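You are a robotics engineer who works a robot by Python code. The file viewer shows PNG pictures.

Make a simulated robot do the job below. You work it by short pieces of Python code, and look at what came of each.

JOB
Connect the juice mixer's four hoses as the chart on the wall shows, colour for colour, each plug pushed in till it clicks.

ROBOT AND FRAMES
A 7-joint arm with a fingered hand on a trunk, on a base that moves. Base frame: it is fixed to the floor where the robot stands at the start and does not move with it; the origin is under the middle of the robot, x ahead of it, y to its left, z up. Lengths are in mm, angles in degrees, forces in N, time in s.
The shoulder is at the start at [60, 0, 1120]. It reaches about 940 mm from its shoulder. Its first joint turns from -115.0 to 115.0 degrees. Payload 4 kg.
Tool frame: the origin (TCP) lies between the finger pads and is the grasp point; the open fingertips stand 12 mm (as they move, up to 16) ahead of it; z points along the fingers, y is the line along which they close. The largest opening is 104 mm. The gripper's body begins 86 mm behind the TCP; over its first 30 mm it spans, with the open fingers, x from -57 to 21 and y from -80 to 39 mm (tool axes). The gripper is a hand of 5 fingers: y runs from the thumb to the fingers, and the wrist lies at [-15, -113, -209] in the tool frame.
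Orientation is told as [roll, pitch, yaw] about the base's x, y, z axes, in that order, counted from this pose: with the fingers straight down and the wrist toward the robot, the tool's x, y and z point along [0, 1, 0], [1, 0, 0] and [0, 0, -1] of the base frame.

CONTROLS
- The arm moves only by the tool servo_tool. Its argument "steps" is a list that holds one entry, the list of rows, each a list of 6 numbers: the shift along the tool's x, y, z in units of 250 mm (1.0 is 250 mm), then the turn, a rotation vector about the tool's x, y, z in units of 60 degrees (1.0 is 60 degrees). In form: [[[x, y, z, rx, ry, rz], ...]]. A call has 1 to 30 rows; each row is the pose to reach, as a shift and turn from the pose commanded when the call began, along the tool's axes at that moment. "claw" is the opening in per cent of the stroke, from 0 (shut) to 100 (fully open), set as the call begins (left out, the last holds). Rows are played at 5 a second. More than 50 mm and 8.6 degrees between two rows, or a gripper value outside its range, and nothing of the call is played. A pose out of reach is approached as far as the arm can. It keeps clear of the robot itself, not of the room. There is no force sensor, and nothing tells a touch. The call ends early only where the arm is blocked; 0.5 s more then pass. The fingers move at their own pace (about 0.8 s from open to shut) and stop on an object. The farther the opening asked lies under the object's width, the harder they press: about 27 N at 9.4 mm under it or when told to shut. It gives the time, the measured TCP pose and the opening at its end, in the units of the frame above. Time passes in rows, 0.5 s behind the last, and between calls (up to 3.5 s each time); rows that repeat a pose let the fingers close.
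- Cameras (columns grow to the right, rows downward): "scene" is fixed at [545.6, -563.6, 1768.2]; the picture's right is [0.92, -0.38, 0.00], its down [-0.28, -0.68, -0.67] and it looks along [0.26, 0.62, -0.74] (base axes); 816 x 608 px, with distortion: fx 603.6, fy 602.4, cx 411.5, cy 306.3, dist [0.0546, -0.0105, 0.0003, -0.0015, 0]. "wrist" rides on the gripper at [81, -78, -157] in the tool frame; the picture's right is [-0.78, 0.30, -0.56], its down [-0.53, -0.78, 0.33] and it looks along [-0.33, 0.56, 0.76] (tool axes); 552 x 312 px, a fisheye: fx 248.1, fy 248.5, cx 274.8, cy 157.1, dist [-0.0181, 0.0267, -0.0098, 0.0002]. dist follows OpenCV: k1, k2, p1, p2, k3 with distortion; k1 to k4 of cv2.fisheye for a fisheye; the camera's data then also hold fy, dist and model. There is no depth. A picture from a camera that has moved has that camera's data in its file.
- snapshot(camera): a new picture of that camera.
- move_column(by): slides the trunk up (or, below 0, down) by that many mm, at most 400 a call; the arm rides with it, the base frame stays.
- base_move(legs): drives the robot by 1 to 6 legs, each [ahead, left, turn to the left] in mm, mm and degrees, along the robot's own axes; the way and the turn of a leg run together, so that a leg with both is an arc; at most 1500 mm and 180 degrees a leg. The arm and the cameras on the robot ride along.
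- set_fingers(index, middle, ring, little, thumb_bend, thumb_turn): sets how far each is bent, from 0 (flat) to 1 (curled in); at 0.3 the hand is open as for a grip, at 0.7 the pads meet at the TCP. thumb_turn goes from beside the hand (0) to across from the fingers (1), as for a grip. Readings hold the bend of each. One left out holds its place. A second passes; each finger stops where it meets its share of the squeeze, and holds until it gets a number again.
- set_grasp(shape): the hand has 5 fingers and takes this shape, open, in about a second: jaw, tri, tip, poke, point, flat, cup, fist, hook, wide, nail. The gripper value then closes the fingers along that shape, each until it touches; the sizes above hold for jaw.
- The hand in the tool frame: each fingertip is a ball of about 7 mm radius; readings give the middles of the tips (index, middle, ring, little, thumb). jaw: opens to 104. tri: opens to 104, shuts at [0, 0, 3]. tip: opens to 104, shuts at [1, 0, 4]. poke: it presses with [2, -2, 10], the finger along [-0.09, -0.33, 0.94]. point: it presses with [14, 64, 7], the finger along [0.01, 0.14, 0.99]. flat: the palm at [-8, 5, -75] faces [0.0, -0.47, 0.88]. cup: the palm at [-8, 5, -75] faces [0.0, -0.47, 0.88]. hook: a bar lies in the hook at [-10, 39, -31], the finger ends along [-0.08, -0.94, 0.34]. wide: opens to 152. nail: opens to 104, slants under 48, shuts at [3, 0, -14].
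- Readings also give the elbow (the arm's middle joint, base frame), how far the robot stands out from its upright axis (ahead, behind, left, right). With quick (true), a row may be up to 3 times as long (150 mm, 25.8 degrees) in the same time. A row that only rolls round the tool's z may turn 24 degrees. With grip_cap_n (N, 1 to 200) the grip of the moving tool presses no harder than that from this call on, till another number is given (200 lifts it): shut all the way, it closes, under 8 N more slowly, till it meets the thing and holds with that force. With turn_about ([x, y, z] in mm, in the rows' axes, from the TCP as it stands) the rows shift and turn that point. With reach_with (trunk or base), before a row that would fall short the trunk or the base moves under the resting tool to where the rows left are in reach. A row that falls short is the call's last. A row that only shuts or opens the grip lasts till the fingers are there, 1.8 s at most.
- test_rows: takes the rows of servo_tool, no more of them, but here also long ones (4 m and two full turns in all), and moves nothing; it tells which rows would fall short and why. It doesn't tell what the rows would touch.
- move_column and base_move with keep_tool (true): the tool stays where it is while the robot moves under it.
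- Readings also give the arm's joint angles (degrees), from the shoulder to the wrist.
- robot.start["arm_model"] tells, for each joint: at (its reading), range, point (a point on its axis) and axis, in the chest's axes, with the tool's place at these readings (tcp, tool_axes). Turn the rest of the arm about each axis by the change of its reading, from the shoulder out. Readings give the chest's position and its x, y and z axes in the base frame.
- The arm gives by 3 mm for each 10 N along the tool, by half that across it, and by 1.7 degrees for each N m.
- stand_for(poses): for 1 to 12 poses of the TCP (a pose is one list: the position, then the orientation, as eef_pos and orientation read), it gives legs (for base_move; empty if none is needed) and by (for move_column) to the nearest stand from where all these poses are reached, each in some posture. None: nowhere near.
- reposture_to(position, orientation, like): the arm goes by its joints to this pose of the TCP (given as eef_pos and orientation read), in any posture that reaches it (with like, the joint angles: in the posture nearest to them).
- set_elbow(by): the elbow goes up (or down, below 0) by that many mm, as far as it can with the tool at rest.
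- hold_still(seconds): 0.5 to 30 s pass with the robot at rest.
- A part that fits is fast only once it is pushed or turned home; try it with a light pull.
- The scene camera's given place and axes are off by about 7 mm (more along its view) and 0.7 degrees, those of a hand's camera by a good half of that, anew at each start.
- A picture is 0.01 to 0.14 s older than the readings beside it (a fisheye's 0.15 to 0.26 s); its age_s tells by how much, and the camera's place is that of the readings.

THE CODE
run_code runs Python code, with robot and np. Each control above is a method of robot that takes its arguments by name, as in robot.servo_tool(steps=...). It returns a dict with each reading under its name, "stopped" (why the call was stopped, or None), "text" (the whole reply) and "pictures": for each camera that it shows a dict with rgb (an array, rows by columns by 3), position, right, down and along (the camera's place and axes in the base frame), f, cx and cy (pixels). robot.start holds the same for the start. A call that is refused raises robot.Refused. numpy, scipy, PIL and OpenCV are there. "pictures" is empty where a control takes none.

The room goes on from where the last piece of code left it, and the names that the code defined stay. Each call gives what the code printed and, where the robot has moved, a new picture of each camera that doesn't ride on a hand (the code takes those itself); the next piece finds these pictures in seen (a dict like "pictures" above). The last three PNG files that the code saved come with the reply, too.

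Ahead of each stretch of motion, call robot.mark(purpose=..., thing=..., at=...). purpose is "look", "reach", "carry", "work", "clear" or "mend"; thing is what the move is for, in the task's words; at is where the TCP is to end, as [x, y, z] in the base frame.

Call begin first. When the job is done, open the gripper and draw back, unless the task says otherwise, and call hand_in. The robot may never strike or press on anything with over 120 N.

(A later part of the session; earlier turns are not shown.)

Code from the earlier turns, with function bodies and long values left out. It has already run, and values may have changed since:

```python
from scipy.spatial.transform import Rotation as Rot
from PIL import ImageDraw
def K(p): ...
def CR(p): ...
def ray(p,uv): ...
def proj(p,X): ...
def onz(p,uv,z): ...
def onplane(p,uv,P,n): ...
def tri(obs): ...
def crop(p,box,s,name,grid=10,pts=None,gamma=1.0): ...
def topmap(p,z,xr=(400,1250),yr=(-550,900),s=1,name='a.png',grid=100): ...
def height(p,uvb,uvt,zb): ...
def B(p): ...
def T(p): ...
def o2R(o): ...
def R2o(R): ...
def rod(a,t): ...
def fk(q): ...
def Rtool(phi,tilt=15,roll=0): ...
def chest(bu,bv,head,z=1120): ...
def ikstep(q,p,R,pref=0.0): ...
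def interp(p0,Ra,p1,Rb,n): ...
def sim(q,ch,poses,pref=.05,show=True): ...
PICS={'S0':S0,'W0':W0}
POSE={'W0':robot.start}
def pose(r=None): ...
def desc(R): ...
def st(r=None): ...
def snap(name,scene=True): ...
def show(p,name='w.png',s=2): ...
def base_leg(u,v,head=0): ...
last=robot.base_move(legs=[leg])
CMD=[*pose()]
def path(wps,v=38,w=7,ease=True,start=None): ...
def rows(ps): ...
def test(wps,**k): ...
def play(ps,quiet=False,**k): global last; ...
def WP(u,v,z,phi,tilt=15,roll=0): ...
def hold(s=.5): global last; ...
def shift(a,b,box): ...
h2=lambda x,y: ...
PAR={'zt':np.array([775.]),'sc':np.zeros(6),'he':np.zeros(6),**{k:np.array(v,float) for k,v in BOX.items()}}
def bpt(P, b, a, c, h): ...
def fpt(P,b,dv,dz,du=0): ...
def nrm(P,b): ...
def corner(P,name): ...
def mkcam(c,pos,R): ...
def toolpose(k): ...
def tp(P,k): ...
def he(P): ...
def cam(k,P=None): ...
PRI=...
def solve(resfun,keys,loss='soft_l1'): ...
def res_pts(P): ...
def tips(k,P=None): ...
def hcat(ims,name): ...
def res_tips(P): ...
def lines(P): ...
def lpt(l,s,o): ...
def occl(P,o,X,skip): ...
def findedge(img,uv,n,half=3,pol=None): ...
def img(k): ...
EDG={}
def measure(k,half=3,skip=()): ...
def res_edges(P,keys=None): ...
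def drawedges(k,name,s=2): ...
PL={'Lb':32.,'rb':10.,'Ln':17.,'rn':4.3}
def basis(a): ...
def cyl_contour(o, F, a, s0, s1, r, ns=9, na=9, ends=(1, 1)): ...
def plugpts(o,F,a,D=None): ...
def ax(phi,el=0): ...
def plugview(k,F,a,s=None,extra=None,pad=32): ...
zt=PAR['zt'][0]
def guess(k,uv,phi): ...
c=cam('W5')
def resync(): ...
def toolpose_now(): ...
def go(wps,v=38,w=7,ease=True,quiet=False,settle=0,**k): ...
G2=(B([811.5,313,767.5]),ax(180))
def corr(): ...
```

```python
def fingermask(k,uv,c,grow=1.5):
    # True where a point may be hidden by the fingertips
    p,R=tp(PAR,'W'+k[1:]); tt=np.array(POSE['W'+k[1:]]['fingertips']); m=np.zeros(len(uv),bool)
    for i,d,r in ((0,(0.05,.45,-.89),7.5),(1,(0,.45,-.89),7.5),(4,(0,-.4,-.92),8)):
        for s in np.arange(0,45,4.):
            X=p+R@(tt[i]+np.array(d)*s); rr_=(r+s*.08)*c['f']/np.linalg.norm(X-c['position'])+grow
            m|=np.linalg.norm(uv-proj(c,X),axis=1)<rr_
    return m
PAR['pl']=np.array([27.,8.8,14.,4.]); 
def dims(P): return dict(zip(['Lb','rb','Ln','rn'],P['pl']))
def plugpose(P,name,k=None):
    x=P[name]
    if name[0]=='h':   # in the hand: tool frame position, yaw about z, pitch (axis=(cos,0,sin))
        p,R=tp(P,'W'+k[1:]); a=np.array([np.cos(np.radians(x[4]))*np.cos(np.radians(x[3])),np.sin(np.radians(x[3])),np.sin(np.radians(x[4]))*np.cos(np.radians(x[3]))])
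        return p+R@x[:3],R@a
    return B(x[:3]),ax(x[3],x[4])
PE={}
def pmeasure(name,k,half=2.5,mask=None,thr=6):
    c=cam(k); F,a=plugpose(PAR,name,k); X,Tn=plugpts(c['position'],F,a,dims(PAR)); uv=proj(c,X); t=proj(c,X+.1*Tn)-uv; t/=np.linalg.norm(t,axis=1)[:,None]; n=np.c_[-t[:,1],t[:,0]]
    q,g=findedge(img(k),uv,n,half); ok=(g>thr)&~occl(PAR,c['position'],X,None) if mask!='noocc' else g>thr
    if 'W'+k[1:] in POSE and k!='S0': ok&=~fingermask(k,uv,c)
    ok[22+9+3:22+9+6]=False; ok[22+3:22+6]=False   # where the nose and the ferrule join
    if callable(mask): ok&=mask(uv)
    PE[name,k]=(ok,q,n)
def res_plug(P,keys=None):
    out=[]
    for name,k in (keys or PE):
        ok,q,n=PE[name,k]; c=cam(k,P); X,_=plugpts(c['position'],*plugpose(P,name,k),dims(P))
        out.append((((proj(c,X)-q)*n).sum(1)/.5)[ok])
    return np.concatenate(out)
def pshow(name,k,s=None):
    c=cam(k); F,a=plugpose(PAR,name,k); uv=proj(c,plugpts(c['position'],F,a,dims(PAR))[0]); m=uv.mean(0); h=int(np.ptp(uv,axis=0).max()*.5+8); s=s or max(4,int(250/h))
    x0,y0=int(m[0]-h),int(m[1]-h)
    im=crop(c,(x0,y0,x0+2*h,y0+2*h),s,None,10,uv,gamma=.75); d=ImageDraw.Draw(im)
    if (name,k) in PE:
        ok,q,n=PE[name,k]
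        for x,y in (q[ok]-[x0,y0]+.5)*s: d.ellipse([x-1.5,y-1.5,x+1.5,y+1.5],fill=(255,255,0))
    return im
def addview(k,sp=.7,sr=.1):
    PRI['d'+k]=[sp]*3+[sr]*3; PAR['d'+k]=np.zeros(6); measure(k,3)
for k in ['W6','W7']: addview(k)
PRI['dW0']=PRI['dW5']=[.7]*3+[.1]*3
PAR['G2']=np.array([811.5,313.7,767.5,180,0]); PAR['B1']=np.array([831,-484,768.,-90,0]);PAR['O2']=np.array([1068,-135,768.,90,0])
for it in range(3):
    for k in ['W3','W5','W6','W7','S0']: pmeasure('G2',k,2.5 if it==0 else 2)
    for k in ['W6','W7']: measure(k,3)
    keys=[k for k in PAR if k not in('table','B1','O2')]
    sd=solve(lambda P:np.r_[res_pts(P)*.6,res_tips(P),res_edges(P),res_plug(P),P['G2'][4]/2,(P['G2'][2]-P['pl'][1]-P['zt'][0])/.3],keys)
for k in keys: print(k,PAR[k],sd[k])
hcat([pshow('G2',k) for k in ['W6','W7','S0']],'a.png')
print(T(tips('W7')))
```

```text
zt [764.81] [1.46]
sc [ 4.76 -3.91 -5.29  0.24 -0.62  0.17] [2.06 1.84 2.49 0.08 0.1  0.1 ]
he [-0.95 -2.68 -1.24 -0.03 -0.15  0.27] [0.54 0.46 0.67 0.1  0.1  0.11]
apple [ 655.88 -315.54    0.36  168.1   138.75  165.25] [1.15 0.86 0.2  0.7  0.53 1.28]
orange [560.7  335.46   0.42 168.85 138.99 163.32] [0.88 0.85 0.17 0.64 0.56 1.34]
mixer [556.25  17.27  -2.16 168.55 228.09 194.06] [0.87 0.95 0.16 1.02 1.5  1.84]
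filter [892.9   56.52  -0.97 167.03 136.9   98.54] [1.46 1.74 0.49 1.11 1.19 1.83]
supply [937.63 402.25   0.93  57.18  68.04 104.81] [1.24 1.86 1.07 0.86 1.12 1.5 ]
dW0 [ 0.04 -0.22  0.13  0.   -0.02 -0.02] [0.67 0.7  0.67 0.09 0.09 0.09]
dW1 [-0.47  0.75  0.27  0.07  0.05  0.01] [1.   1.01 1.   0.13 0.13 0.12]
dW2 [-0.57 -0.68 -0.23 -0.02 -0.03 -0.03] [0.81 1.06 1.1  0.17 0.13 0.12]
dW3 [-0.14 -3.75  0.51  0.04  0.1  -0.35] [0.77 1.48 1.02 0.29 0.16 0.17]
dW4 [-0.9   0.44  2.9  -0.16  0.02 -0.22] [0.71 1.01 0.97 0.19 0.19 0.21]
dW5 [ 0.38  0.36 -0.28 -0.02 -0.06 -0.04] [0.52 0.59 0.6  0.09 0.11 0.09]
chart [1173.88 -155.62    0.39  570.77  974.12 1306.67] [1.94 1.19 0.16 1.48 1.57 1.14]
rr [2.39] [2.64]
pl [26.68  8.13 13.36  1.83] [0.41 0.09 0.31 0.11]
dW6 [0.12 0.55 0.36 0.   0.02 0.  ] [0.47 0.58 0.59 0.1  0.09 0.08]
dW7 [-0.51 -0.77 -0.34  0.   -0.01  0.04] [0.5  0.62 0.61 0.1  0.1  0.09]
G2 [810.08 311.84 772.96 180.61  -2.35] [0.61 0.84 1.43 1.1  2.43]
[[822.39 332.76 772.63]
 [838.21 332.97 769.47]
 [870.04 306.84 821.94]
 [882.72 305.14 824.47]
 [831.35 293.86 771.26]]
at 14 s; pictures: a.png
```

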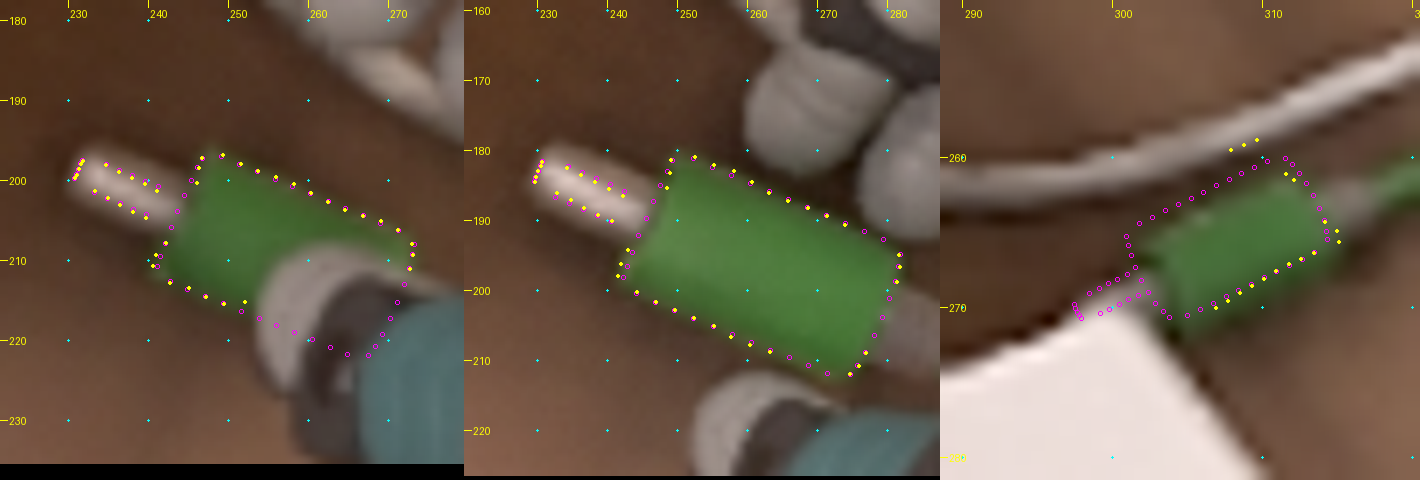

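```python
COL={'G':np.array([-1,1.3,-.3]),'B':np.array([-1,0,1.]),'O':np.array([1,-.1,-1.1]),'W':np.array([0,.3,.7])}
def colour(name): return COL[name.lstrip('h')[0]]
def plugpts(o,F,a,D=None):
    D=D or PL
    X1,T1=cyl_contour(o,F,a,-D['Lb'],0,D['rb'],11,9); X3,T3=cyl_contour(o,F,a,0,D['Ln'],3.,0,5,(0,1))
    return np.r_[X1,X3],np.r_[T1,T3]
def pmeasure(name,k,half=2.5,mask=None,thr=4,nose=True):
    c=cam(k); F,a=plugpose(PAR,name,k); X,Tn=plugpts(c['position'],F,a,dims(PAR)); uv=proj(c,X); t=proj(c,X+.1*Tn)-uv; t/=np.linalg.norm(t,axis=1)[:,None]; n=np.c_[-t[:,1],t[:,0]]
    ctr=proj(c,F-a*13); n*=np.sign(((uv-ctr)*n).sum(1))[:,None]
    ci=np.repeat((img(k)@colour(name))[...,None],3,2)
    q,g=findedge(ci,uv,n,half,-1); q2,g2=findedge(img(k),uv[40:],n[40:],half,-1); q[40:]=q2; g[40:]=g2*.5*nose
    ok=(g>thr)&(g>.3*np.percentile(g[:22],80))
    P=dict(PAR)
    ok&=~occl(PAR,c['position'],X+(c['position']-X)*.06,None)
    if 'W'+k[1:] in POSE and k!='S0': ok&=~fingermask(k,uv,c)
    ok[22+9+2:22+9+7]=False; ok[22+2:22+7]=False
    if callable(mask): ok&=mask(uv)
    PE[name,k]=(ok,q,n)
PAR['pl']=np.array([27.,8.5,14.,4.]); PAR['G2']=np.array([811.,313,769,180,0]); PAR['G1']=np.array([812.,143,769,180,0]); PAR['O1']=np.array([895.,-130.5,768.,90,0])
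views={'G2':['W2','W3','W5','W6','W7','S0'],'G1':['W3','S0'],'B1':['S0','W0'],'O2':['S0','W1'],'O1':['S0','W0','W1']}
def lying(P): return np.array([[P[n][4]/2,(P[n][2]-P['pl'][1]-P['zt'][0])/.3] for n in views]).ravel()
for it in range(3):
    for n in views:
        for k in views[n]: pmeasure(n,k,2.5 if it==0 else 2,nose=(k in['W6','W7']))
    keys=[k for k in PAR if k not in('table',)]
    sd=solve(lambda P:np.r_[res_pts(P)*.4,res_tips(P),res_edges(P),res_plug(P),lying(P)],keys)
for k in keys: print(k,PAR[k],sd[k])
hcat([pshow('G2',k) for k in ['W6','W7','S0']],'a.png'); hcat([pshow('B1','S0'),pshow('O1','W1'),pshow('G1','W3')],'b.png')
print(T(tips('W7')))
```

```text
code13:48: RuntimeWarning: invalid value encountered in sqrt
  sd=np.sqrt(np.diag(np.linalg.pinv(s.jac.T@s.jac))); return {k:sd[idx[i]:idx[i+1]] for i,k in enumerate(keys)}
zt [762.89] [1.32]
sc [ 4.38 -4.26 -6.4   0.3  -0.66  0.19] [2.   1.73 2.26 0.07 0.09 0.09]
he [-0.88 -2.68 -1.34 -0.02 -0.16  0.26] [0.52 0.46 0.64 0.1  0.09 0.11]
apple [ 655.86 -315.23    0.43  167.95  138.69  167.47] [1.11 0.83 0.21 0.69 0.51 0.88]
orange [560.23 335.64   0.44 168.99 139.31 165.56] [0.86 0.82 0.17 0.62 0.54 1.13]
mixer [555.81  17.69  -2.15 169.31 229.38 196.52] [0.83 0.89 0.16 1.11 1.66 1.68]
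filter [893.15  57.67  -1.04 167.15 136.98 100.12] [1.5  1.86 0.61 1.23 1.38 1.77]
supply [937.91 403.48   0.88  57.56  67.12 105.88] [1.23 1.9  1.16 0.91 1.13 1.46]
dW0 [ 0.08 -0.06  0.13  0.01 -0.06 -0.02] [0.68 0.66 0.67 0.09 0.1  0.09]
dW1 [-0.55  0.56  0.85  0.08  0.12  0.05] [0.96 0.98 1.06 0.12 0.13 0.11]
dW2 [-0.73  0.05  0.28 -0.11  0.03 -0.03] [0.81 1.01 1.   0.15 0.12 0.11]
dW3 [-0.31 -2.95  1.07 -0.08  0.13 -0.24] [0.79 1.47 0.94 0.29 0.17 0.16]
dW4 [-0.84  0.53  3.37 -0.14  0.06 -0.19] [0.8  1.07 1.01 0.19 0.21 0.22]
dW5 [ 0.51  0.31  0.33 -0.02 -0.06 -0.05] [0.57 0.57 0.61 0.09 0.11 0.09]
chart [1173.83 -154.84    0.34  571.25  974.22 1306.67] [1.76 1.14 0.15 1.37 1.48 1.12]
rr [4.3] [3.1]
pl [      25.5         8.01       14.26 -2851871.74] [0.29 0.06 0.36  nan]
dW6 [ 0.01  0.39 -0.12 -0.    0.01 -0.02] [0.48 0.56 0.59 0.1  0.09 0.08]
dW7 [-0.46 -0.94 -1.05  0.   -0.02  0.07] [0.5  0.62 0.76 0.1  0.1  0.1 ]
G2 [811.32 312.26 770.96 182.84   4.42] [0.63 0.8  1.31 1.42 2.88]
B1 [ 830.57 -481.83  770.88  -95.09    0.83] [1.47 1.26 1.32 1.76 1.96]
O2 [1065.97 -135.65  770.96   86.37   -1.68] [1.48 1.17 1.33 2.71 2.53]
G1 [812.49 142.57 770.8  180.32   0.6 ] [0.84 0.77 1.29 1.51 1.72]
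O1 [ 893.96 -133.71  770.84   91.18   -0.05] [1.14 0.95 1.32 2.27 1.77]
[[822.38 332.58 771.91]
 [838.2  332.79 768.75]
 [870.04 306.69 821.24]
 [882.71 304.99 823.77]
 [831.37 293.69 770.55]]
at 14 s; pictures: a.png, b.png
```

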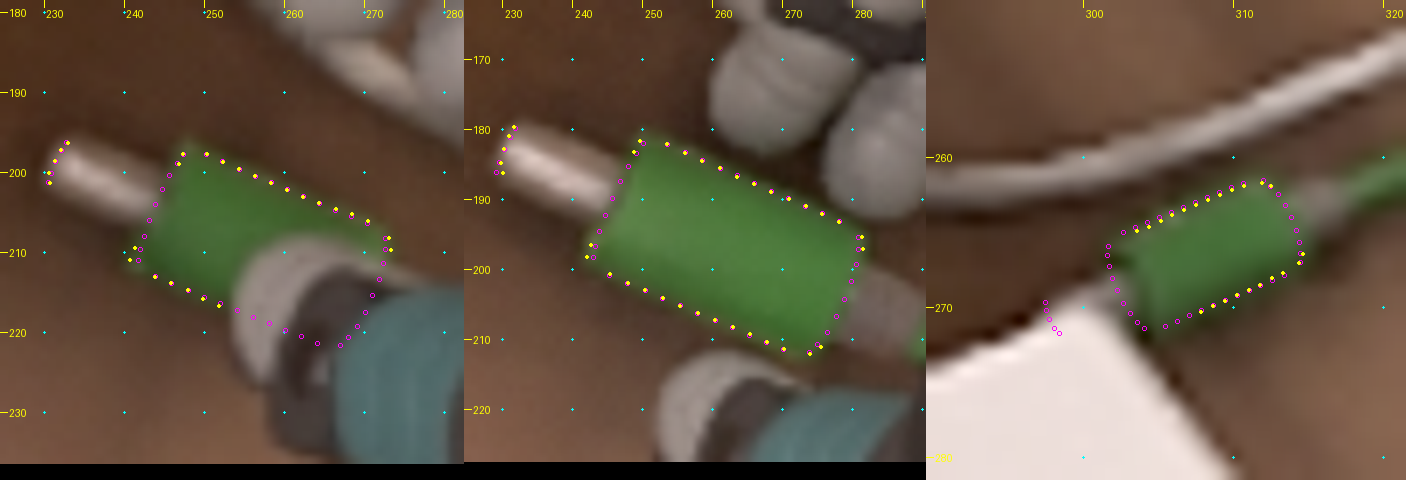

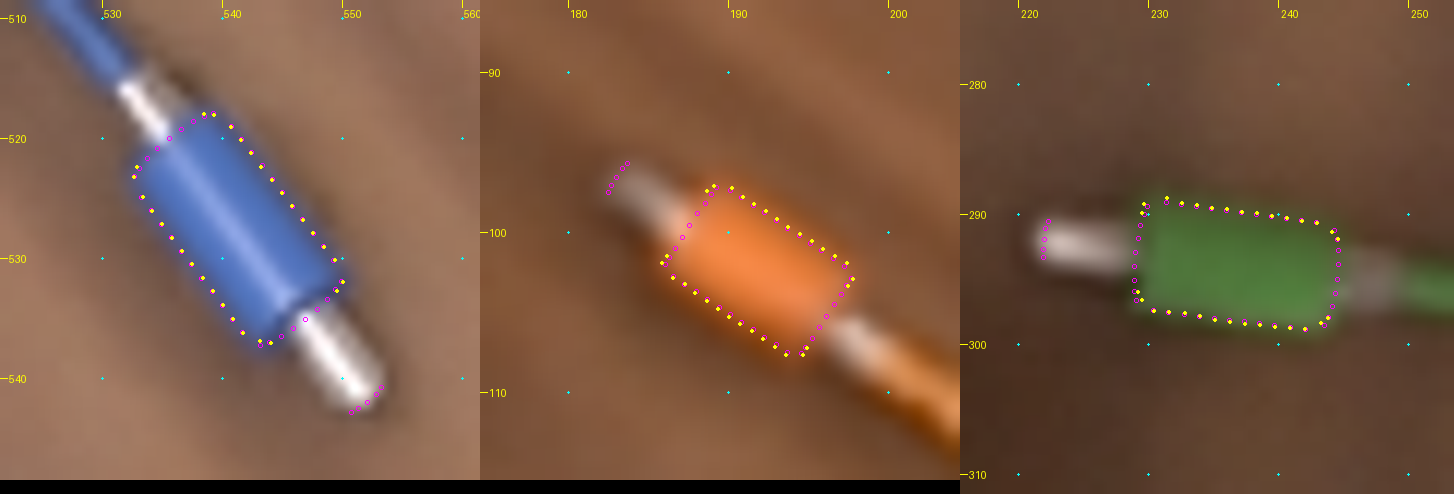

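```python
PAR['pl'][3]=4.; PAR['pl'][0]=25.7; PRI['pl']=[1e3,1e3,1e3,1e3]
def rel(d,n=1,settle=0,rot=None,**k):
    p0,Ra=CMD; d=B(d); rv=np.zeros(3) if rot is None else B(rot)
    ps=[(p0+d*s,Rot.from_rotvec(rv*s,degrees=True).as_matrix()@Ra) for s in np.arange(1,n+1)/n]
    return play(ps+[ps[-1]]*settle,**k)
rel([-3.8,-.5,0],1)
rel([0,0,0],1,settle=2,claw=0)
snap('8'); print(last['bend'])
PAR['hG']=np.array([15.5,0,7,0,15.])
def hand_guess(name,k,lying):
    p,R=tp(PAR,k); F,a=plugpose(PAR,lying); f=R.T@(F-p); a=R.T@a
    PAR[name]=np.array([*f,np.degrees(np.arcsin(a[1])),np.degrees(np.arctan2(a[2],a[0]))])
hand_guess('hG','W8','G2'); print(PAR['hG'])
hcat([pshow('hG','W8'),pshow('hG','S8')],'a.png')
```

```text
t 14.9 TCP(T) [828.86 310.81 776.  ] ori [14.9, 0.0, 103.4] w 24.3 stopped None 
 q [-11.0, 88.9, 14.6, 27.9, 26.2, 70.3, -83.6] elbow [ 596.26   95.5  1126.5 ] base [189.44  28.22] 13.1 chest z 1119.7
 err(T) [ 3.16 -0.69  3.  ] rot [ 0.   -0.1   0.05] tips [8.1, 19.1, 3.7] [-9.5, 18.4, 3.5] [-0.9, -19.8, 2.7]
t 16.5 TCP(T) [828.67 311.27 775.9 ] ori [15.0, 0.0, 103.4] w 7.0 stopped None 
 q [-11.0, 88.9, 14.6, 27.7, 26.2, 70.4, -83.4] elbow [ 596.17   97.27 1124.7 ] base [189.41  28.12] 13.1 chest z 1119.7
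 err(T) [ 2.97 -0.23  2.9 ] rot [0.   0.   0.05] tips [10.0, 8.6, 3.6] [-6.5, 12.5, 3.1] [-1.5, -13.8, 2.4]
[0.67, 0.66, 0.99, 1.0, 0.65, 1.0]
[15.68  0.46  8.83 -2.83 10.52]
at 17 s; pictures: scene, a.png
```

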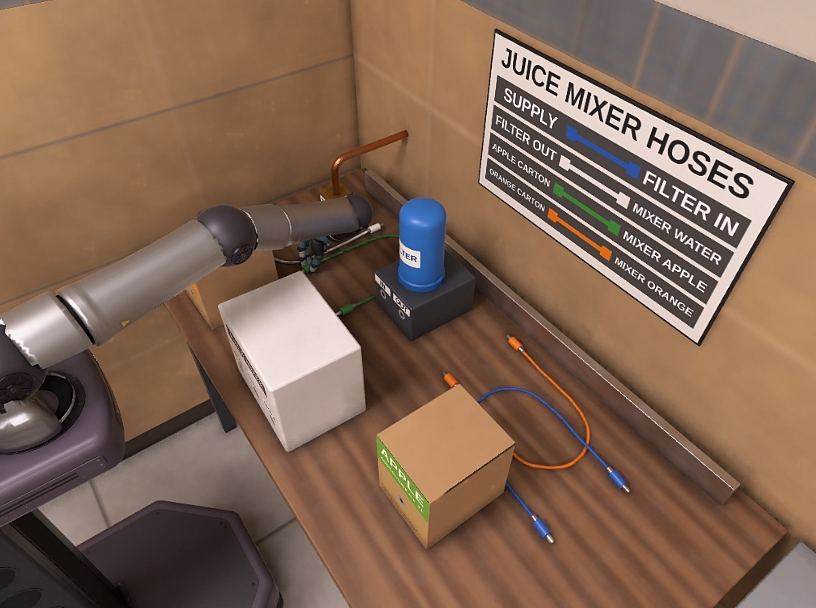

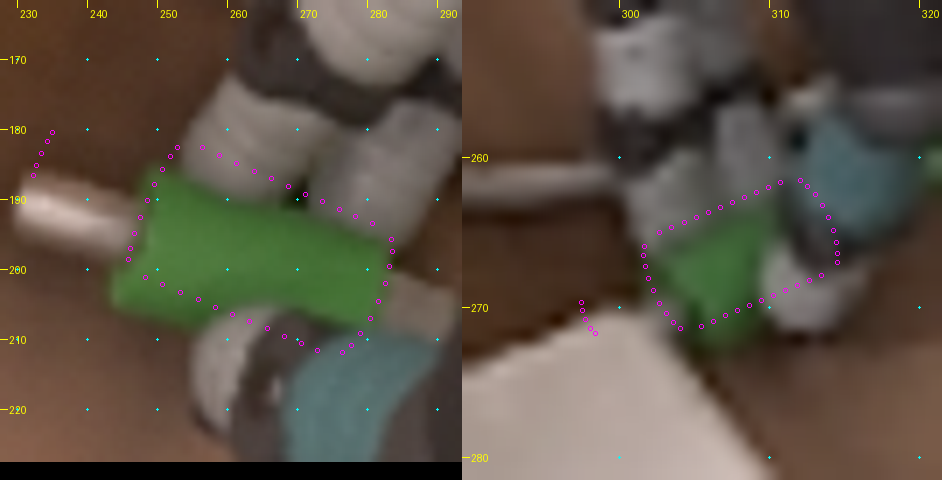

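```python
def fit_hand(name,ks,init=None,zprior=None,iters=4,quiet=False,extra=None):
    if init is not None: PAR[name]=np.array(init,float)
    for key in [q for q in PE if q[0]==name]: del PE[key]
    x0=PAR[name].copy()
    for it in range(iters):
        for k in ks: pmeasure(name,k,[4,3,2,2,2,2][it] if k[0]=='W' else 2,nose=k[0]=='W')
        def f(P):
            r=[res_plug(P,[(name,k) for k in ks]),(P[name]-x0)/[5,5,4,15,8]]
            if extra: r.append(extra(P))
            return np.concatenate(r)
        sd=solve(f,[name])
    if not quiet: print(name,PAR[name],'sd',sd[name],'rms',[round(float(np.sqrt(np.mean((res_plug(PAR,[(name,k)])*.5)**2))),2) for k in ks],'n',[int(PE[name,k][0].sum()) for k in ks])
fit_hand('hG',['W8'],[16.5,-4,8,-12,14]); F,a=plugpose(PAR,'hG','W8'); print(T(F),T(a))
i1=pshow('hG','W8')
robot.mark(purpose='carry',thing='green hose',at=B([520,-50,835]).tolist())
p,R=CMD
go([(p+B([-6,-4,70]),R)],v=20,settle=2); snap('9')
PAR['hG9']=PAR['hG'].copy(); fit_hand('hG9',['W9'])
hcat([i1,pshow('hG9','W9'),pshow('hG9','S9')],'a.png'); show(PICS['W9'])
```

```text
hG [ 16.33  -4.41   7.58 -10.58   2.14] sd [1.13 1.43 3.49 2.68 3.22] rms [0.17] n [12]
[811.01 307.39 772.34] [-0.96 -0.18  0.22]
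t 18.1 TCP(T) [819.87 306.27 844.5 ] ori [15.0, 0.1, 103.4] w 7.0 stopped None 
 q [-9.2, 77.5, 15.3, 39.3, 26.0, 69.8, -82.2] elbow [ 591.62   84.58 1194.6 ] base [189.44  28.22] 13.1 chest z 1119.7
 err(T) [ 0.17 -1.23  1.5 ] rot [-0.1  -0.    0.05] tips [10.0, 8.6, 3.6] [-7.4, 12.1, 3.7] [-0.1, -14.4, 2.8]
hG9 [ 16.15  -4.85   6.08 -11.21   0.56] sd [1.21 1.52 3.69 2.83 3.13] rms [0.25] n [11]
at 18 s; pictures: scene, a.png, w.png
```

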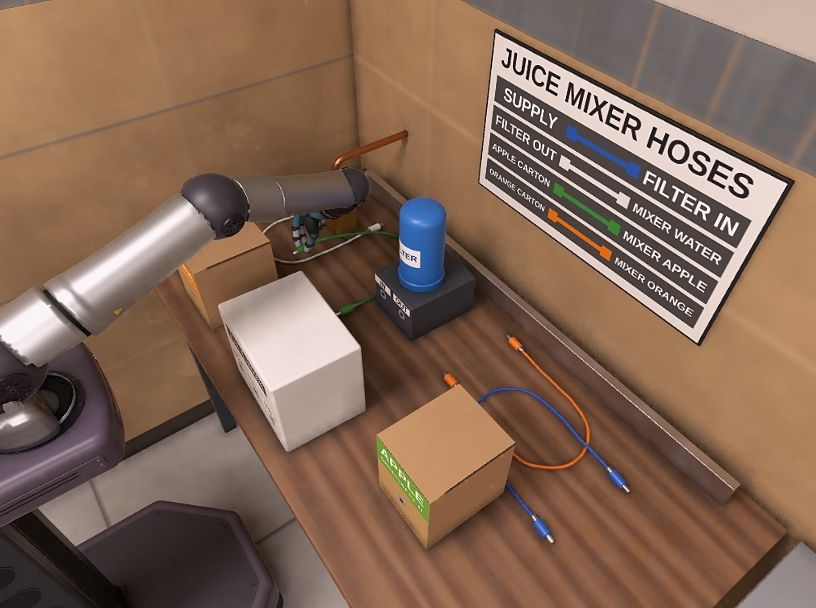

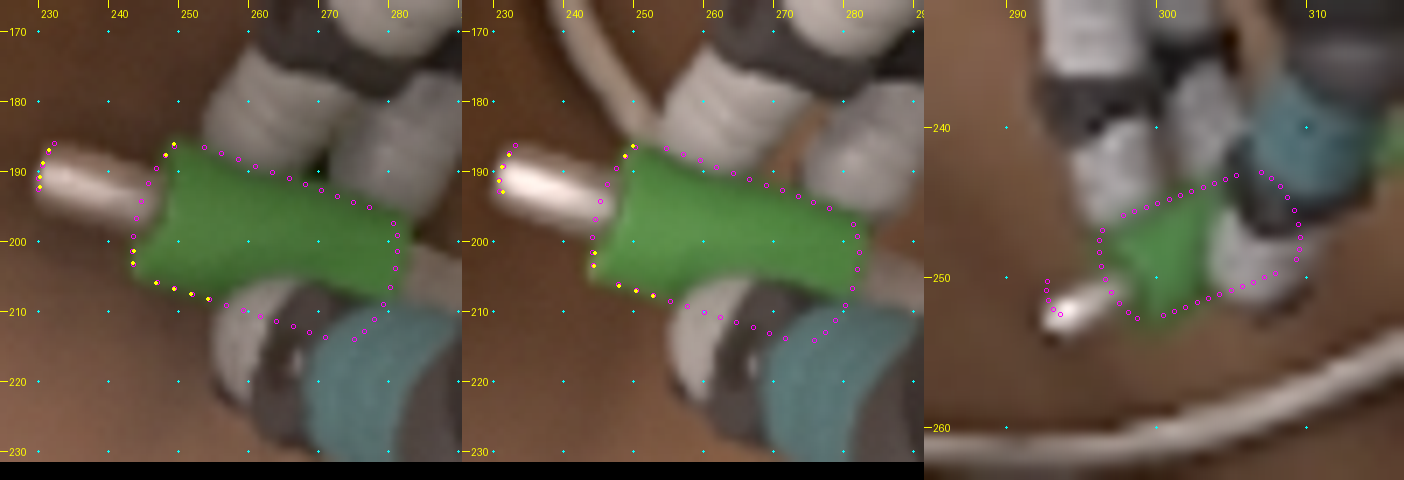

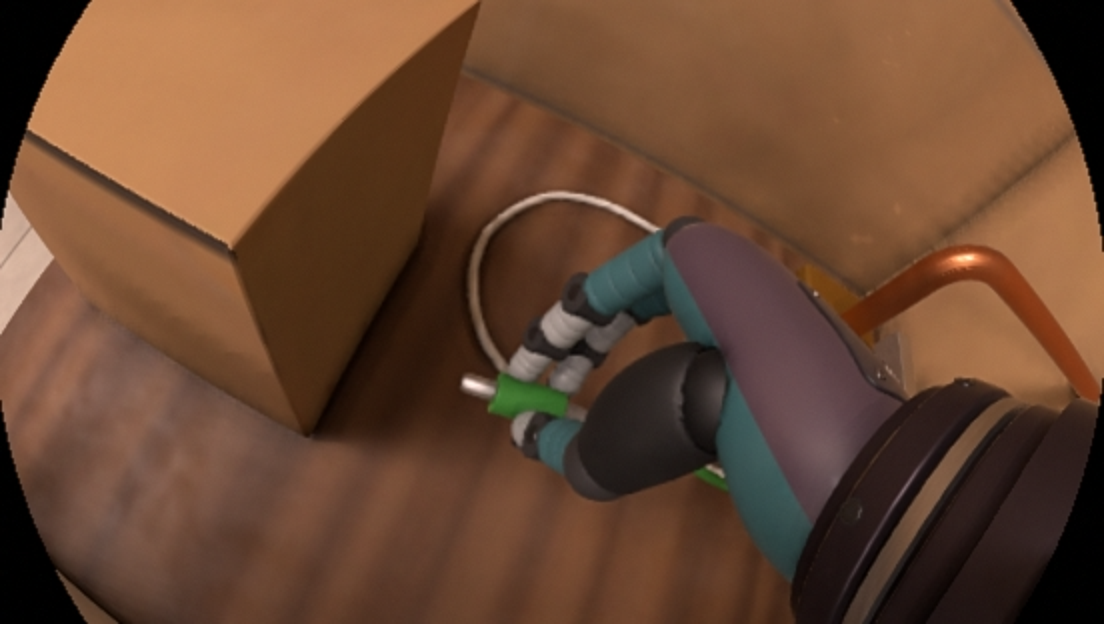

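```python
def column(by,**k):
    global last
    last=robot.move_column(by=by,**k); resync(); st()
column(285)
test([WP(770,230,1300,155),WP(735,160,1470,120)])
```

```text
t 22.4 TCP(T) [ 820.57  308.78 1128.  ] ori [15.0, 0.1, 103.4] w 0.0 stopped None 
 q [-9.7, 77.4, 13.7, 39.3, 27.6, 70.1, -82.7] elbow [ 589.87   88.9  1479.8 ] base [189.44  28.22] 13.1 chest z 1403.6
12 rows: every row is in reach
fingertips at the last pose, as now bent (base frame): [[673.0, 335.0, 1470.0], [684.0, 316.0, 1469.0], [704.0, 292.0, 1529.0], [711.0, 281.0, 1530.0], [680.0, 327.0, 1472.0]]
at 22 s; pictures: scene
```

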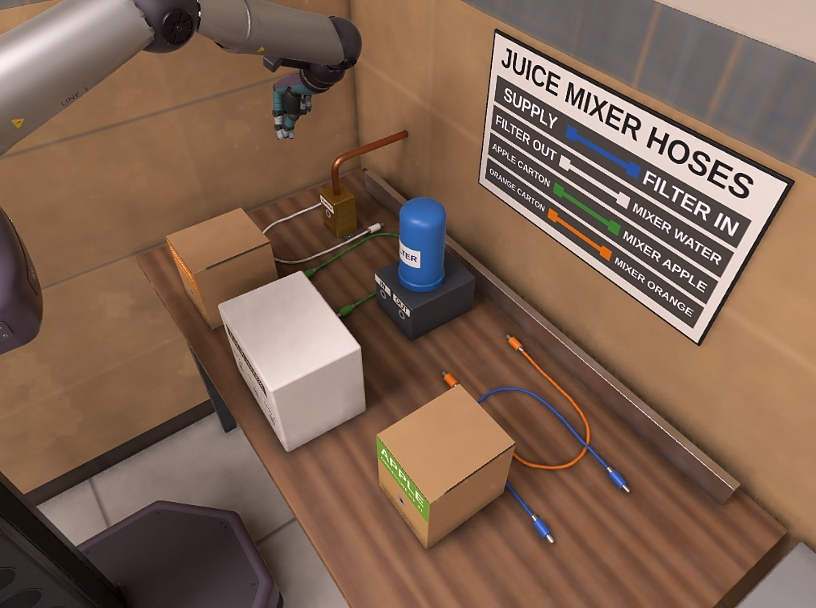

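```python
hold(); snap('10'); print(last['fingertips'],last['bend'])
crop(PICS['S10'],(250,40,420,330),4,'a.png',20); show(PICS['W10'])
```

```text
[[9.5, 3.4, 4.3], [-10.8, -2.3, 0.2], [-25.4, -3.4, -65.1], [-36.8, -4.7, -71.1], [1.3, 3.6, -0.1]] [0.7, 0.73, 1.0, 1.0, 0.74, 1.0]
at 23 s; pictures: scene, a.png, w.png
```

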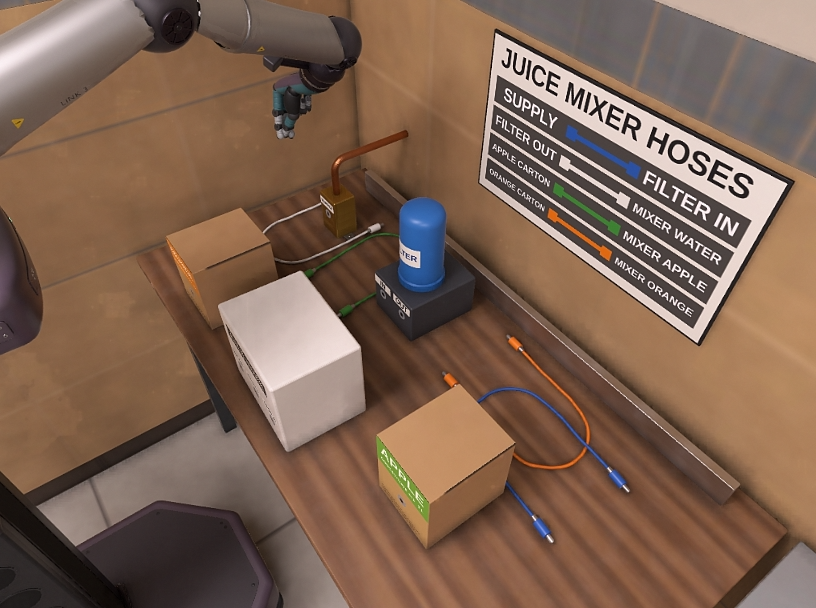

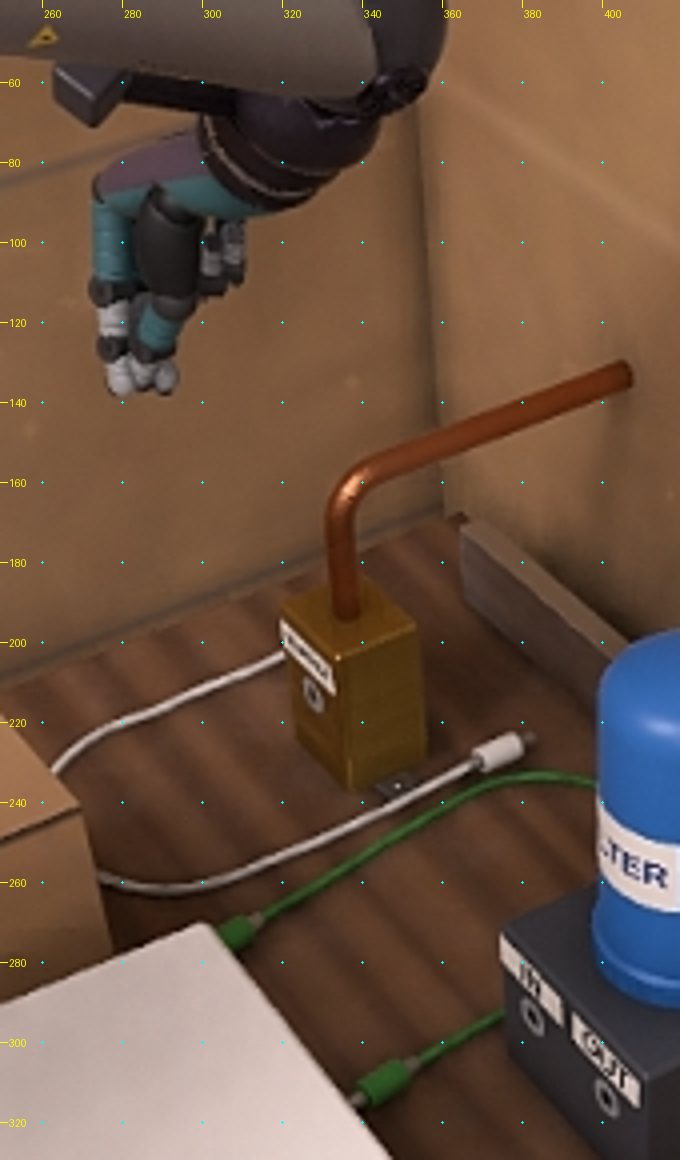

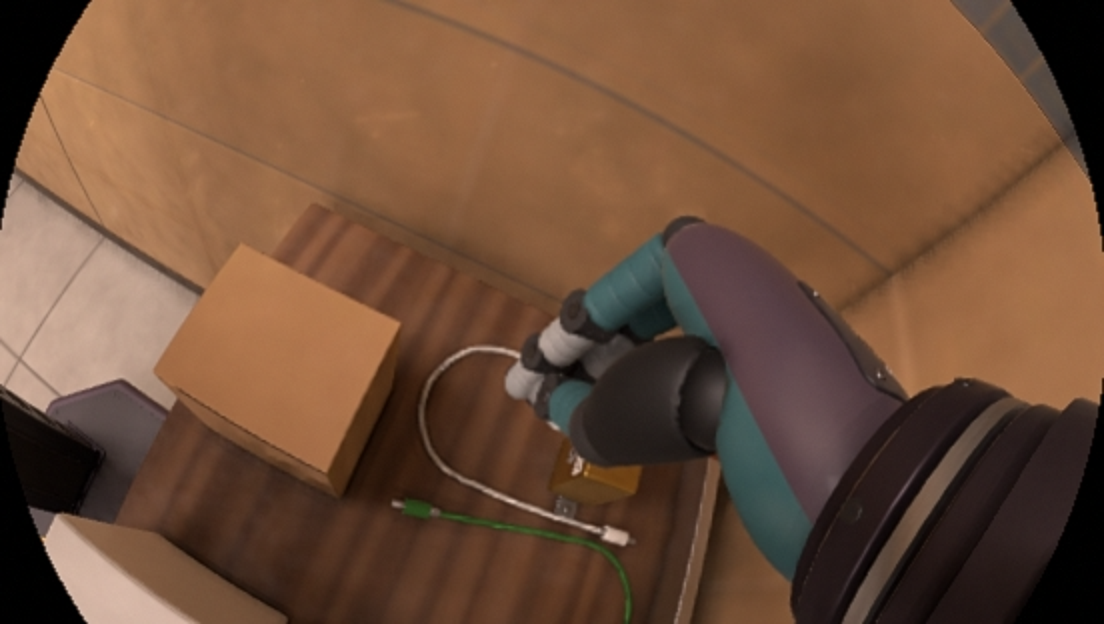

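```python
def fit_lying(name,ks,init=None,iters=4,quiet=False,w0=4):
    if init is not None: PAR[name]=np.array(init,float)
    for key in [q for q in PE if q[0]==name]: del PE[key]
    x0=PAR[name].copy()
    for it in range(iters):
        for k in ks: pmeasure(name,k,[w0,3,2,2,2,2][it] if k[0]=='W' else 2,nose=k[0]=='W')
        sd=solve(lambda P:np.r_[res_plug(P,[(name,k) for k in ks]),(P[name]-x0)/[8,8,8,20,8],P[name][4]/1.5,(P[name][2]-P['pl'][1]-P['zt'][0])/.5],[name])
    if not quiet: print(name,PAR[name],'sd',sd[name],'rms',[round(float(np.sqrt(np.mean((res_plug(PAR,[(name,k)])*.5)**2))),2) for k in ks],'n',[int(PE[name,k][0].sum()) for k in ks])
def lying_from(k,nose_uv,rear_uv):
    z=PAR['zt'][0]+8; a=T(onz(cam(k),nose_uv,z)); b=T(onz(cam(k),rear_uv,z)); d=(a-b)/np.linalg.norm(a-b); m=(a+b)/2+d*6
    return [*m,np.degrees(np.arctan2(d[1],d[0])),0]
def refine_view(k,sp=.7,sr=.1,quiet=False):
    addview(k,sp,sr)
    for h in (3,2):
        measure(k,h)
        if EDG[k]: solve(lambda P:res_edges(P,[k]),['d'+k])
    if not quiet and EDG[k]: e=res_edges(PAR,[k])*.6; print(k,'d',PAR['d'+k],len(e),round(np.median(abs(e)),2))
refine_view('W10')
fit_lying('G2b',['W10','S10'],lying_from('W10',h2(391,504),h2(432,511)))
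robot.mark(purpose='mend',thing='green hose plug',at=B([815,292,775]).tolist())
column(-290)
x=PAR['G2b']; c=np.array(x[:3])-13*T(ax(x[3]))
go([WP(c[0],c[1],800,x[3],12)],v=14,settle=2,claw=30); snap('11'); refine_view('W11')
fit_lying('G2b',['W10','W11','S10'])
hcat([pshow('G2b',k) for k in ['W10','W11','S10']],'a.png')
```

```text
W10 d [-0.11  0.12  0.94  0.01  0.07  0.02] 41 0.12
G2b [ 795.89  290.39  770.49 -169.02    2.38] sd [0.32 0.48 0.65 1.88 2.31] rms [0.13, 0.26] n [35, 9]
t 26.7 TCP(T) [820.83 306.86 840.2 ] ori [14.9, 0.1, 103.3] w 0.0 stopped None 
 q [-9.7, 77.6, 13.8, 39.2, 27.6, 70.0, -82.7] elbow [ 590.08   87.62 1193.1 ] base [189.44  28.22] 13.1 chest z 1119.1
t 28.4 TCP(T) [806.16 292.67 799.  ] ori [12.3, -0.1, 114.5] w 32.1 stopped None 
 q [-9.6, 82.1, 14.5, 37.2, 24.3, 72.7, -93.9] elbow [ 595.07   89.62 1165.1 ] base [189.44  28.22] 13.1 chest z 1119.1
 err(T) [-2.49 -0.2  -1.  ] rot [0.04 0.31 0.17] tips [8.4, 21.4, 3.7] [-9.4, 21.9, 4.8] [-0.3, -24.6, 2.9]
W11 d [ 0.81  0.01 -0.05  0.02 -0.02 -0.14] 38 0.07
G2b [ 796.31  290.04  770.65 -166.81    5.31] sd [0.19 0.27 0.51 1.19 2.13] rms [0.15, 0.33, 0.21] n [35, 27, 9]
at 28 s; pictures: scene, a.png
```

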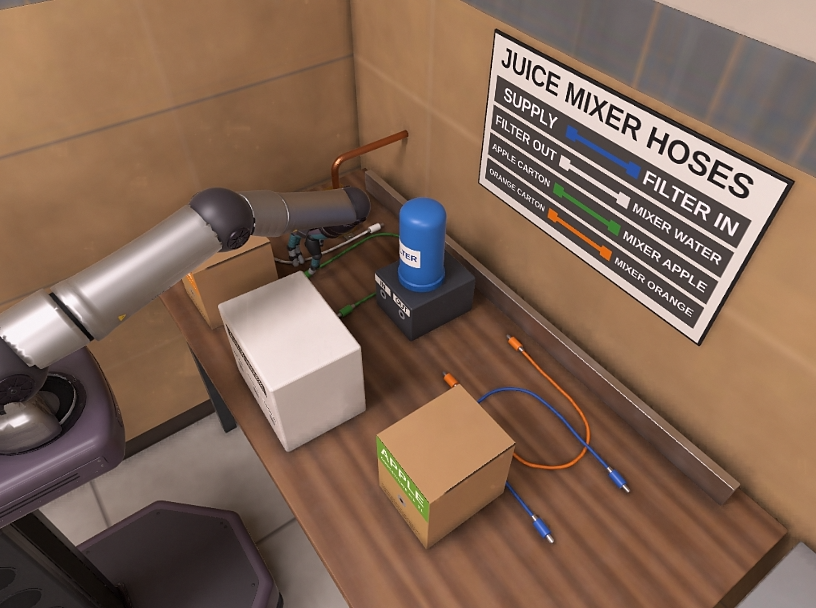

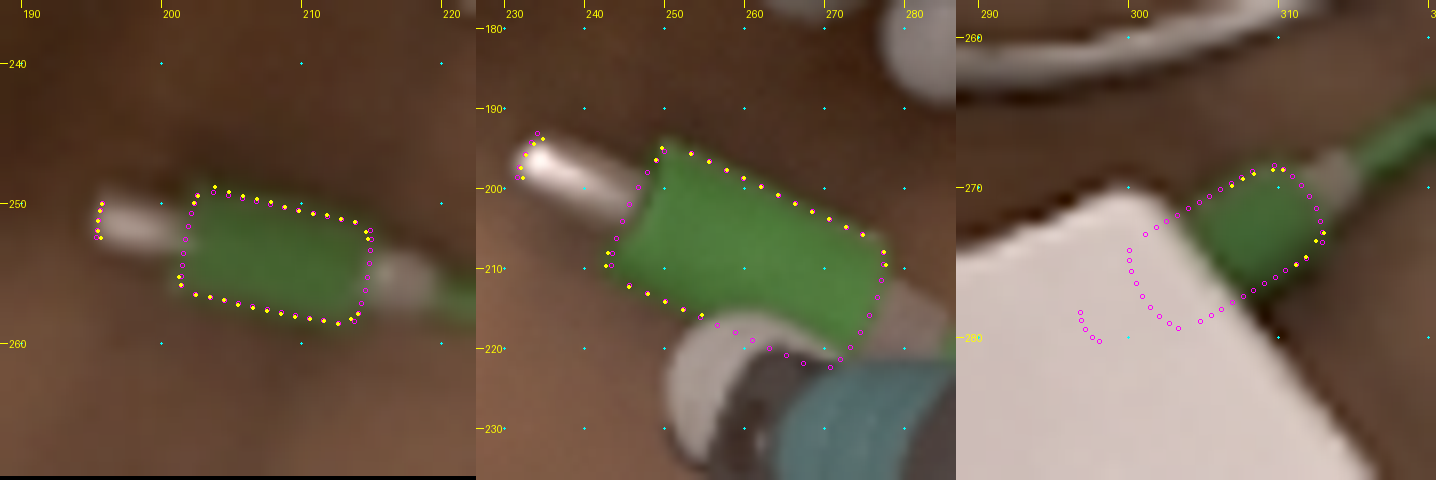

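```python
def goto_rel(k,p,R,n=None,settle=2,v=12,**kw):
    # move by the difference between the wanted pose and the pose refined for picture k
    pk,Rk=tp(PAR,k); d=p-pk; dR=R@Rk.T
    return go([(CMD[0]+d,dR@CMD[1])],v=v,w=4,settle=settle,**kw)
def along(name,k):
    F,a=plugpose(PAR,name,k); a,e,f=basis(a); t=tips('W'+k[1:])[[0,1,4]]-F
    print('tips rel. plug front (along, left, up): index,middle,thumb',np.c_[t@a,t@e,t@f].round(1).tolist())
def grasp_pose(name,tilt=12,sf=14.2,dz=0,phi=None):
    x=PAR[name]; phi=x[3] if phi is None else phi; F=B(x[:3])-ax(x[3])*13+ax(phi)*13; p=F-ax(phi)*sf; t=np.radians(tilt)
    p[2]=PAR['zt'][0]+6.3+8*np.sin(t)+3.5*np.cos(t)+dz
    return p,Rtool(phi,tilt)
p,R=grasp_pose('G2b',12,phi=192); print(T(p))
goto_rel('W11',p,R,claw=24); snap('12'); refine_view('W12')
fit_lying('G2b',['W10','W11','W12','S10']); along('G2b','W12'); print(T(tp(PAR,'W12')[0]))
hcat([pshow('G2b',k) for k in ['W12','S12']],'a.png')
```

```text
[810.14 293.26 774.28]
t 30.1 TCP(T) [810.19 294.07 774.5 ] ori [11.9, 0.0, 115.5] w 25.6 stopped None 
 q [-10.3, 86.2, 14.5, 32.6, 23.8, 73.3, -94.8] elbow [ 594.18   91.06 1140.  ] base [189.44  28.22] 13.1 chest z 1119.1
 err(T) [-0.98  0.8  -0.89] rot [0.04 0.16 0.23] tips [8.8, 19.8, 4.1] [-9.0, 19.8, 4.6] [-0.1, -21.5, 2.7]
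W12 d [-0.01  0.37 -0.13 -0.01  0.01 -0.02] 32 0.08
G2b [ 796.02  290.27  771.63 -166.11    5.6 ] sd [0.15 0.36 0.77 1.24 2.25] rms [0.24, 0.76, 0.59, 0.46] n [35, 27, 34, 9]
tips rel. plug front (along, left, up): index,middle,thumb [[-6.3, -20.4, 0.9], [-24.0, -19.8, -1.5], [-14.1, 21.2, 1.3]]
[810.73 294.21 774.15]
at 30 s; pictures: scene, a.png
```

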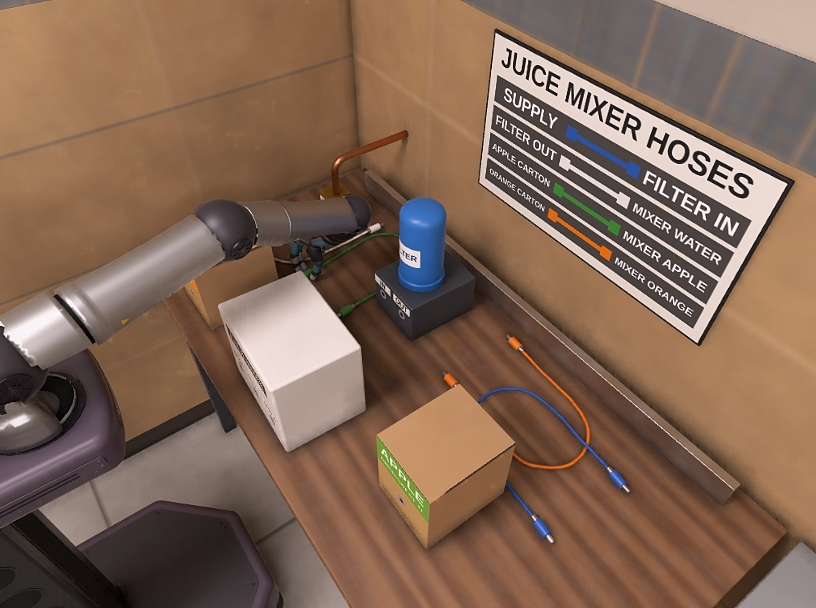

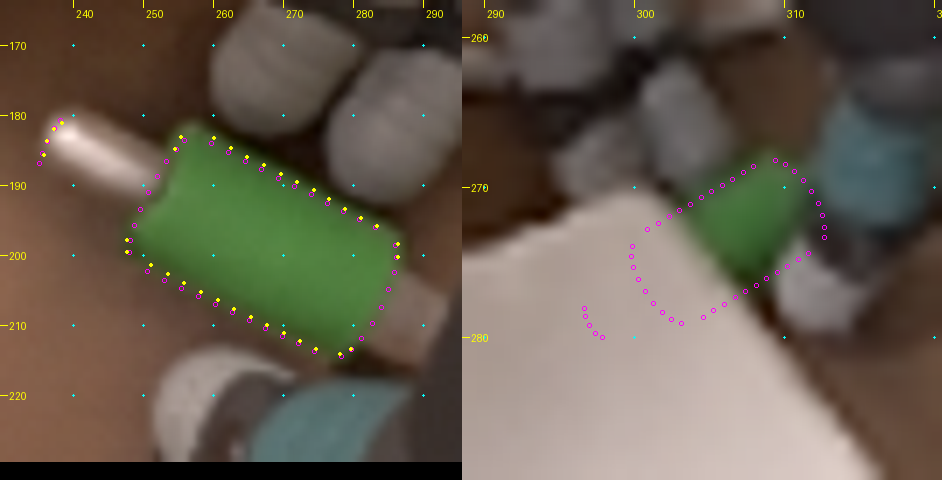

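```python
a=T(ax(192))
rel(a*1.5+[0,0,-2.5],1,settle=2); snap('13'); refine_view('W13')
def imshift(k0,k1,boxes):
    return [shift(PICS[k0],PICS[k1],b).round(2).tolist() for b in boxes]
print(imshift('W12','W13',[(232,175,258,205)]))
PAR['hG']=np.zeros(5)
for k in ['W12','W13']:
    hand_guess('hG',k,'G2b'); fit_hand('hG',[k],extra=lambda P:[(T(plugpose(P,'hG',k)[0])[2]-771.5)/.2]); along('hG',k); print(T(tp(PAR,k)[0]),T(plugpose(PAR,'hG',k)[0]))
hcat([pshow('hG',k) for k in ['W13','S13']],'a.png')
```

```text
t 30.8 TCP(T) [810.4  294.95 774.4 ] ori [11.6, -0.1, 115.5] w 24.4 stopped None 
 q [-10.3, 86.1, 14.6, 33.0, 23.9, 72.9, -95.0] elbow [ 594.18   91.06 1140.  ] base [189.44  28.22] 13.1 chest z 1119.2
 err(T) [0.7  1.99 1.51] rot [ 0.2  -0.12  0.23] tips [8.8, 19.8, 4.1] [-8.7, 19.5, 3.2] [-0.1, -21.5, 2.7]
W13 d [-0.11 -0.07 -0.62 -0.03  0.01  0.01] 30 0.11
[[0.5, 1.1100000143051147]]
hG [14.23  0.06  5.65 -1.78  4.29] sd [0.21 0.22 0.2  1.26 2.29] rms [0.27] n [32]
tips rel. plug front (along, left, up): index,middle,thumb [[-6.1, -19.6, 1.2], [-23.8, -19.0, -0.6], [-13.8, 22.0, 1.8]]
[810.73 294.21 774.15] [795.97 291.08 771.53]
hG [13.88 -0.74  4.79 -1.52  2.85] sd [0.19 0.21 0.2  1.13 2.05] rms [0.31] n [35]
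tips rel. plug front (along, left, up): index,middle,thumb [[-5.6, -20.4, 0.6], [-23.2, -19.6, 0.6], [-13.5, 21.1, 1.3]]
[809.85 295.01 773.42] [795.77 291.25 771.53]
at 31 s; pictures: scene, a.png
```

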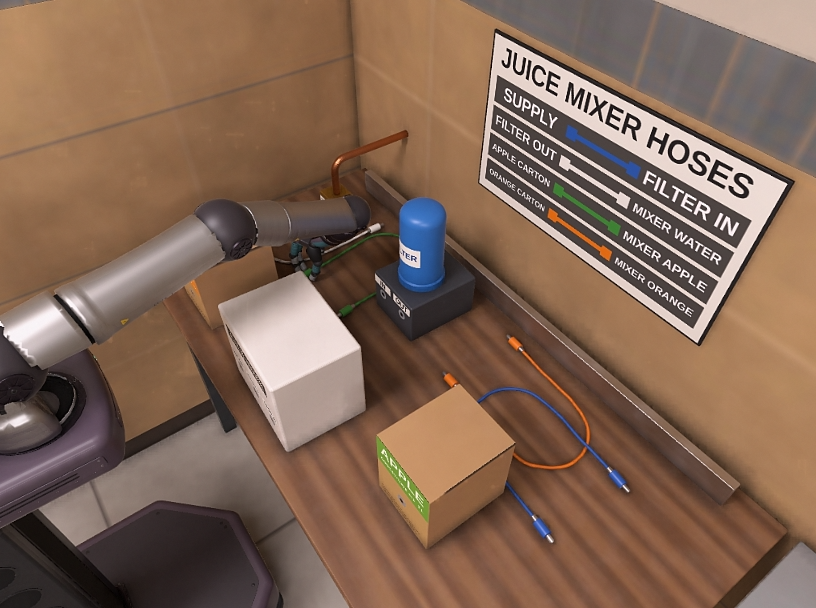

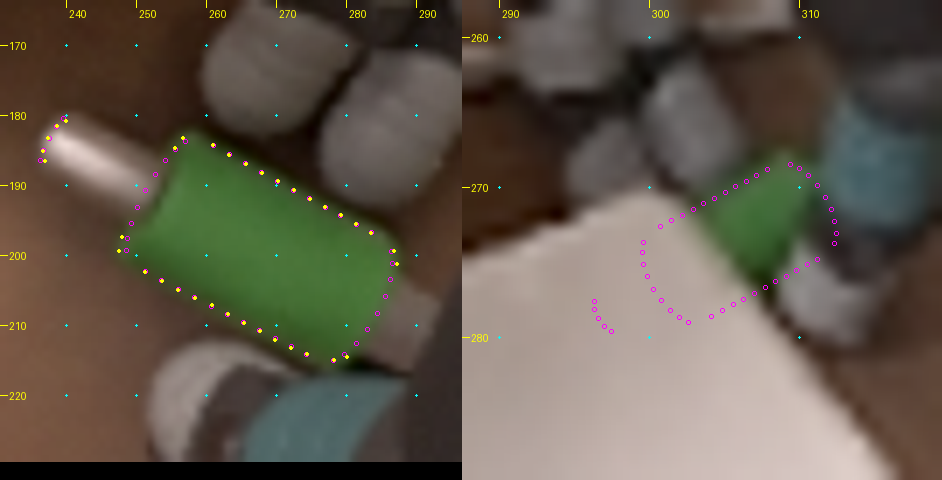

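```python
rel([0,0,1.6],1,settle=3,claw=0,grip_cap_n=14); hold(); snap('14'); print(last['fingertips'],last['bend'],last['gripper_width'])
def fingermask(k,uv,c,grow=1.2):
    p,R=tp(PAR,'W'+k[1:]); tt=np.array(POSE['W'+k[1:]]['fingertips']); m=np.zeros(len(uv),bool)
    for i,d,r in ((0,(0.05,.45,-.89),7.),(1,(0,.45,-.89),7.),(4,(0,-.4,-.92),7.5)):
        if k[0]=='W' and i!=4: continue
        if k[0]=='S' and (R[:,1]@(c['position']-p)/np.linalg.norm(c['position']-p))*(1 if i!=4 else -1)<-.3: continue
        for s in np.arange(0,45,4.):
            X=p+R@(tt[i]+np.array(d)*s); rr_=(r+s*.08)*c['f']/np.linalg.norm(X-c['position'])+grow
            m|=np.linalg.norm(uv-proj(c,X),axis=1)<rr_
    return m
refine_view('W14')
fit_hand('hG',['W14'],extra=lambda P:[(T(plugpose(P,'hG','W14')[0])[2]-771.5)/.7]); along('hG','W14')
hcat([pshow('hG',k) for k in ['W14','S14']],'a.png')
```

```text
t 32.2 TCP(T) [808.72 293.5  772.7 ] ori [11.8, 0.0, 115.5] w 12.4 stopped None 
 q [-10.3, 86.0, 14.6, 33.2, 23.8, 72.9, -94.9] elbow [ 594.     92.44 1144.3 ] base [189.41  28.12] 13.1 chest z 1119.1
 err(T) [-0.98  0.54 -1.79] rot [0.06 0.06 0.23] tips [8.4, 13.1, 4.4] [-9.1, 13.4, 2.8] [-0.3, -13.5, 3.1]
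[[8.1, 13.3, 4.1], [-9.1, 13.4, 2.8], [-24.7, -6.9, -62.4], [-37.6, -7.0, -68.3], [-0.3, -13.5, 3.1]] [0.65, 0.66, 1.0, 1.0, 0.66, 1.0] 12.5
W14 d [ 0.42  0.19  0.18  0.01 -0.01 -0.02] 31 0.13
hG [12.84 -1.03  4.32 -4.29  0.85] sd [0.31 0.39 0.65 1.61 2.58] rms [0.54] n [25]
tips rel. plug front (along, left, up): index,middle,thumb [[-5.8, -13.9, 0.4], [-23.0, -12.7, 1.4], [-12.2, 13.4, 0.8]]
at 33 s; pictures: scene, a.png
```

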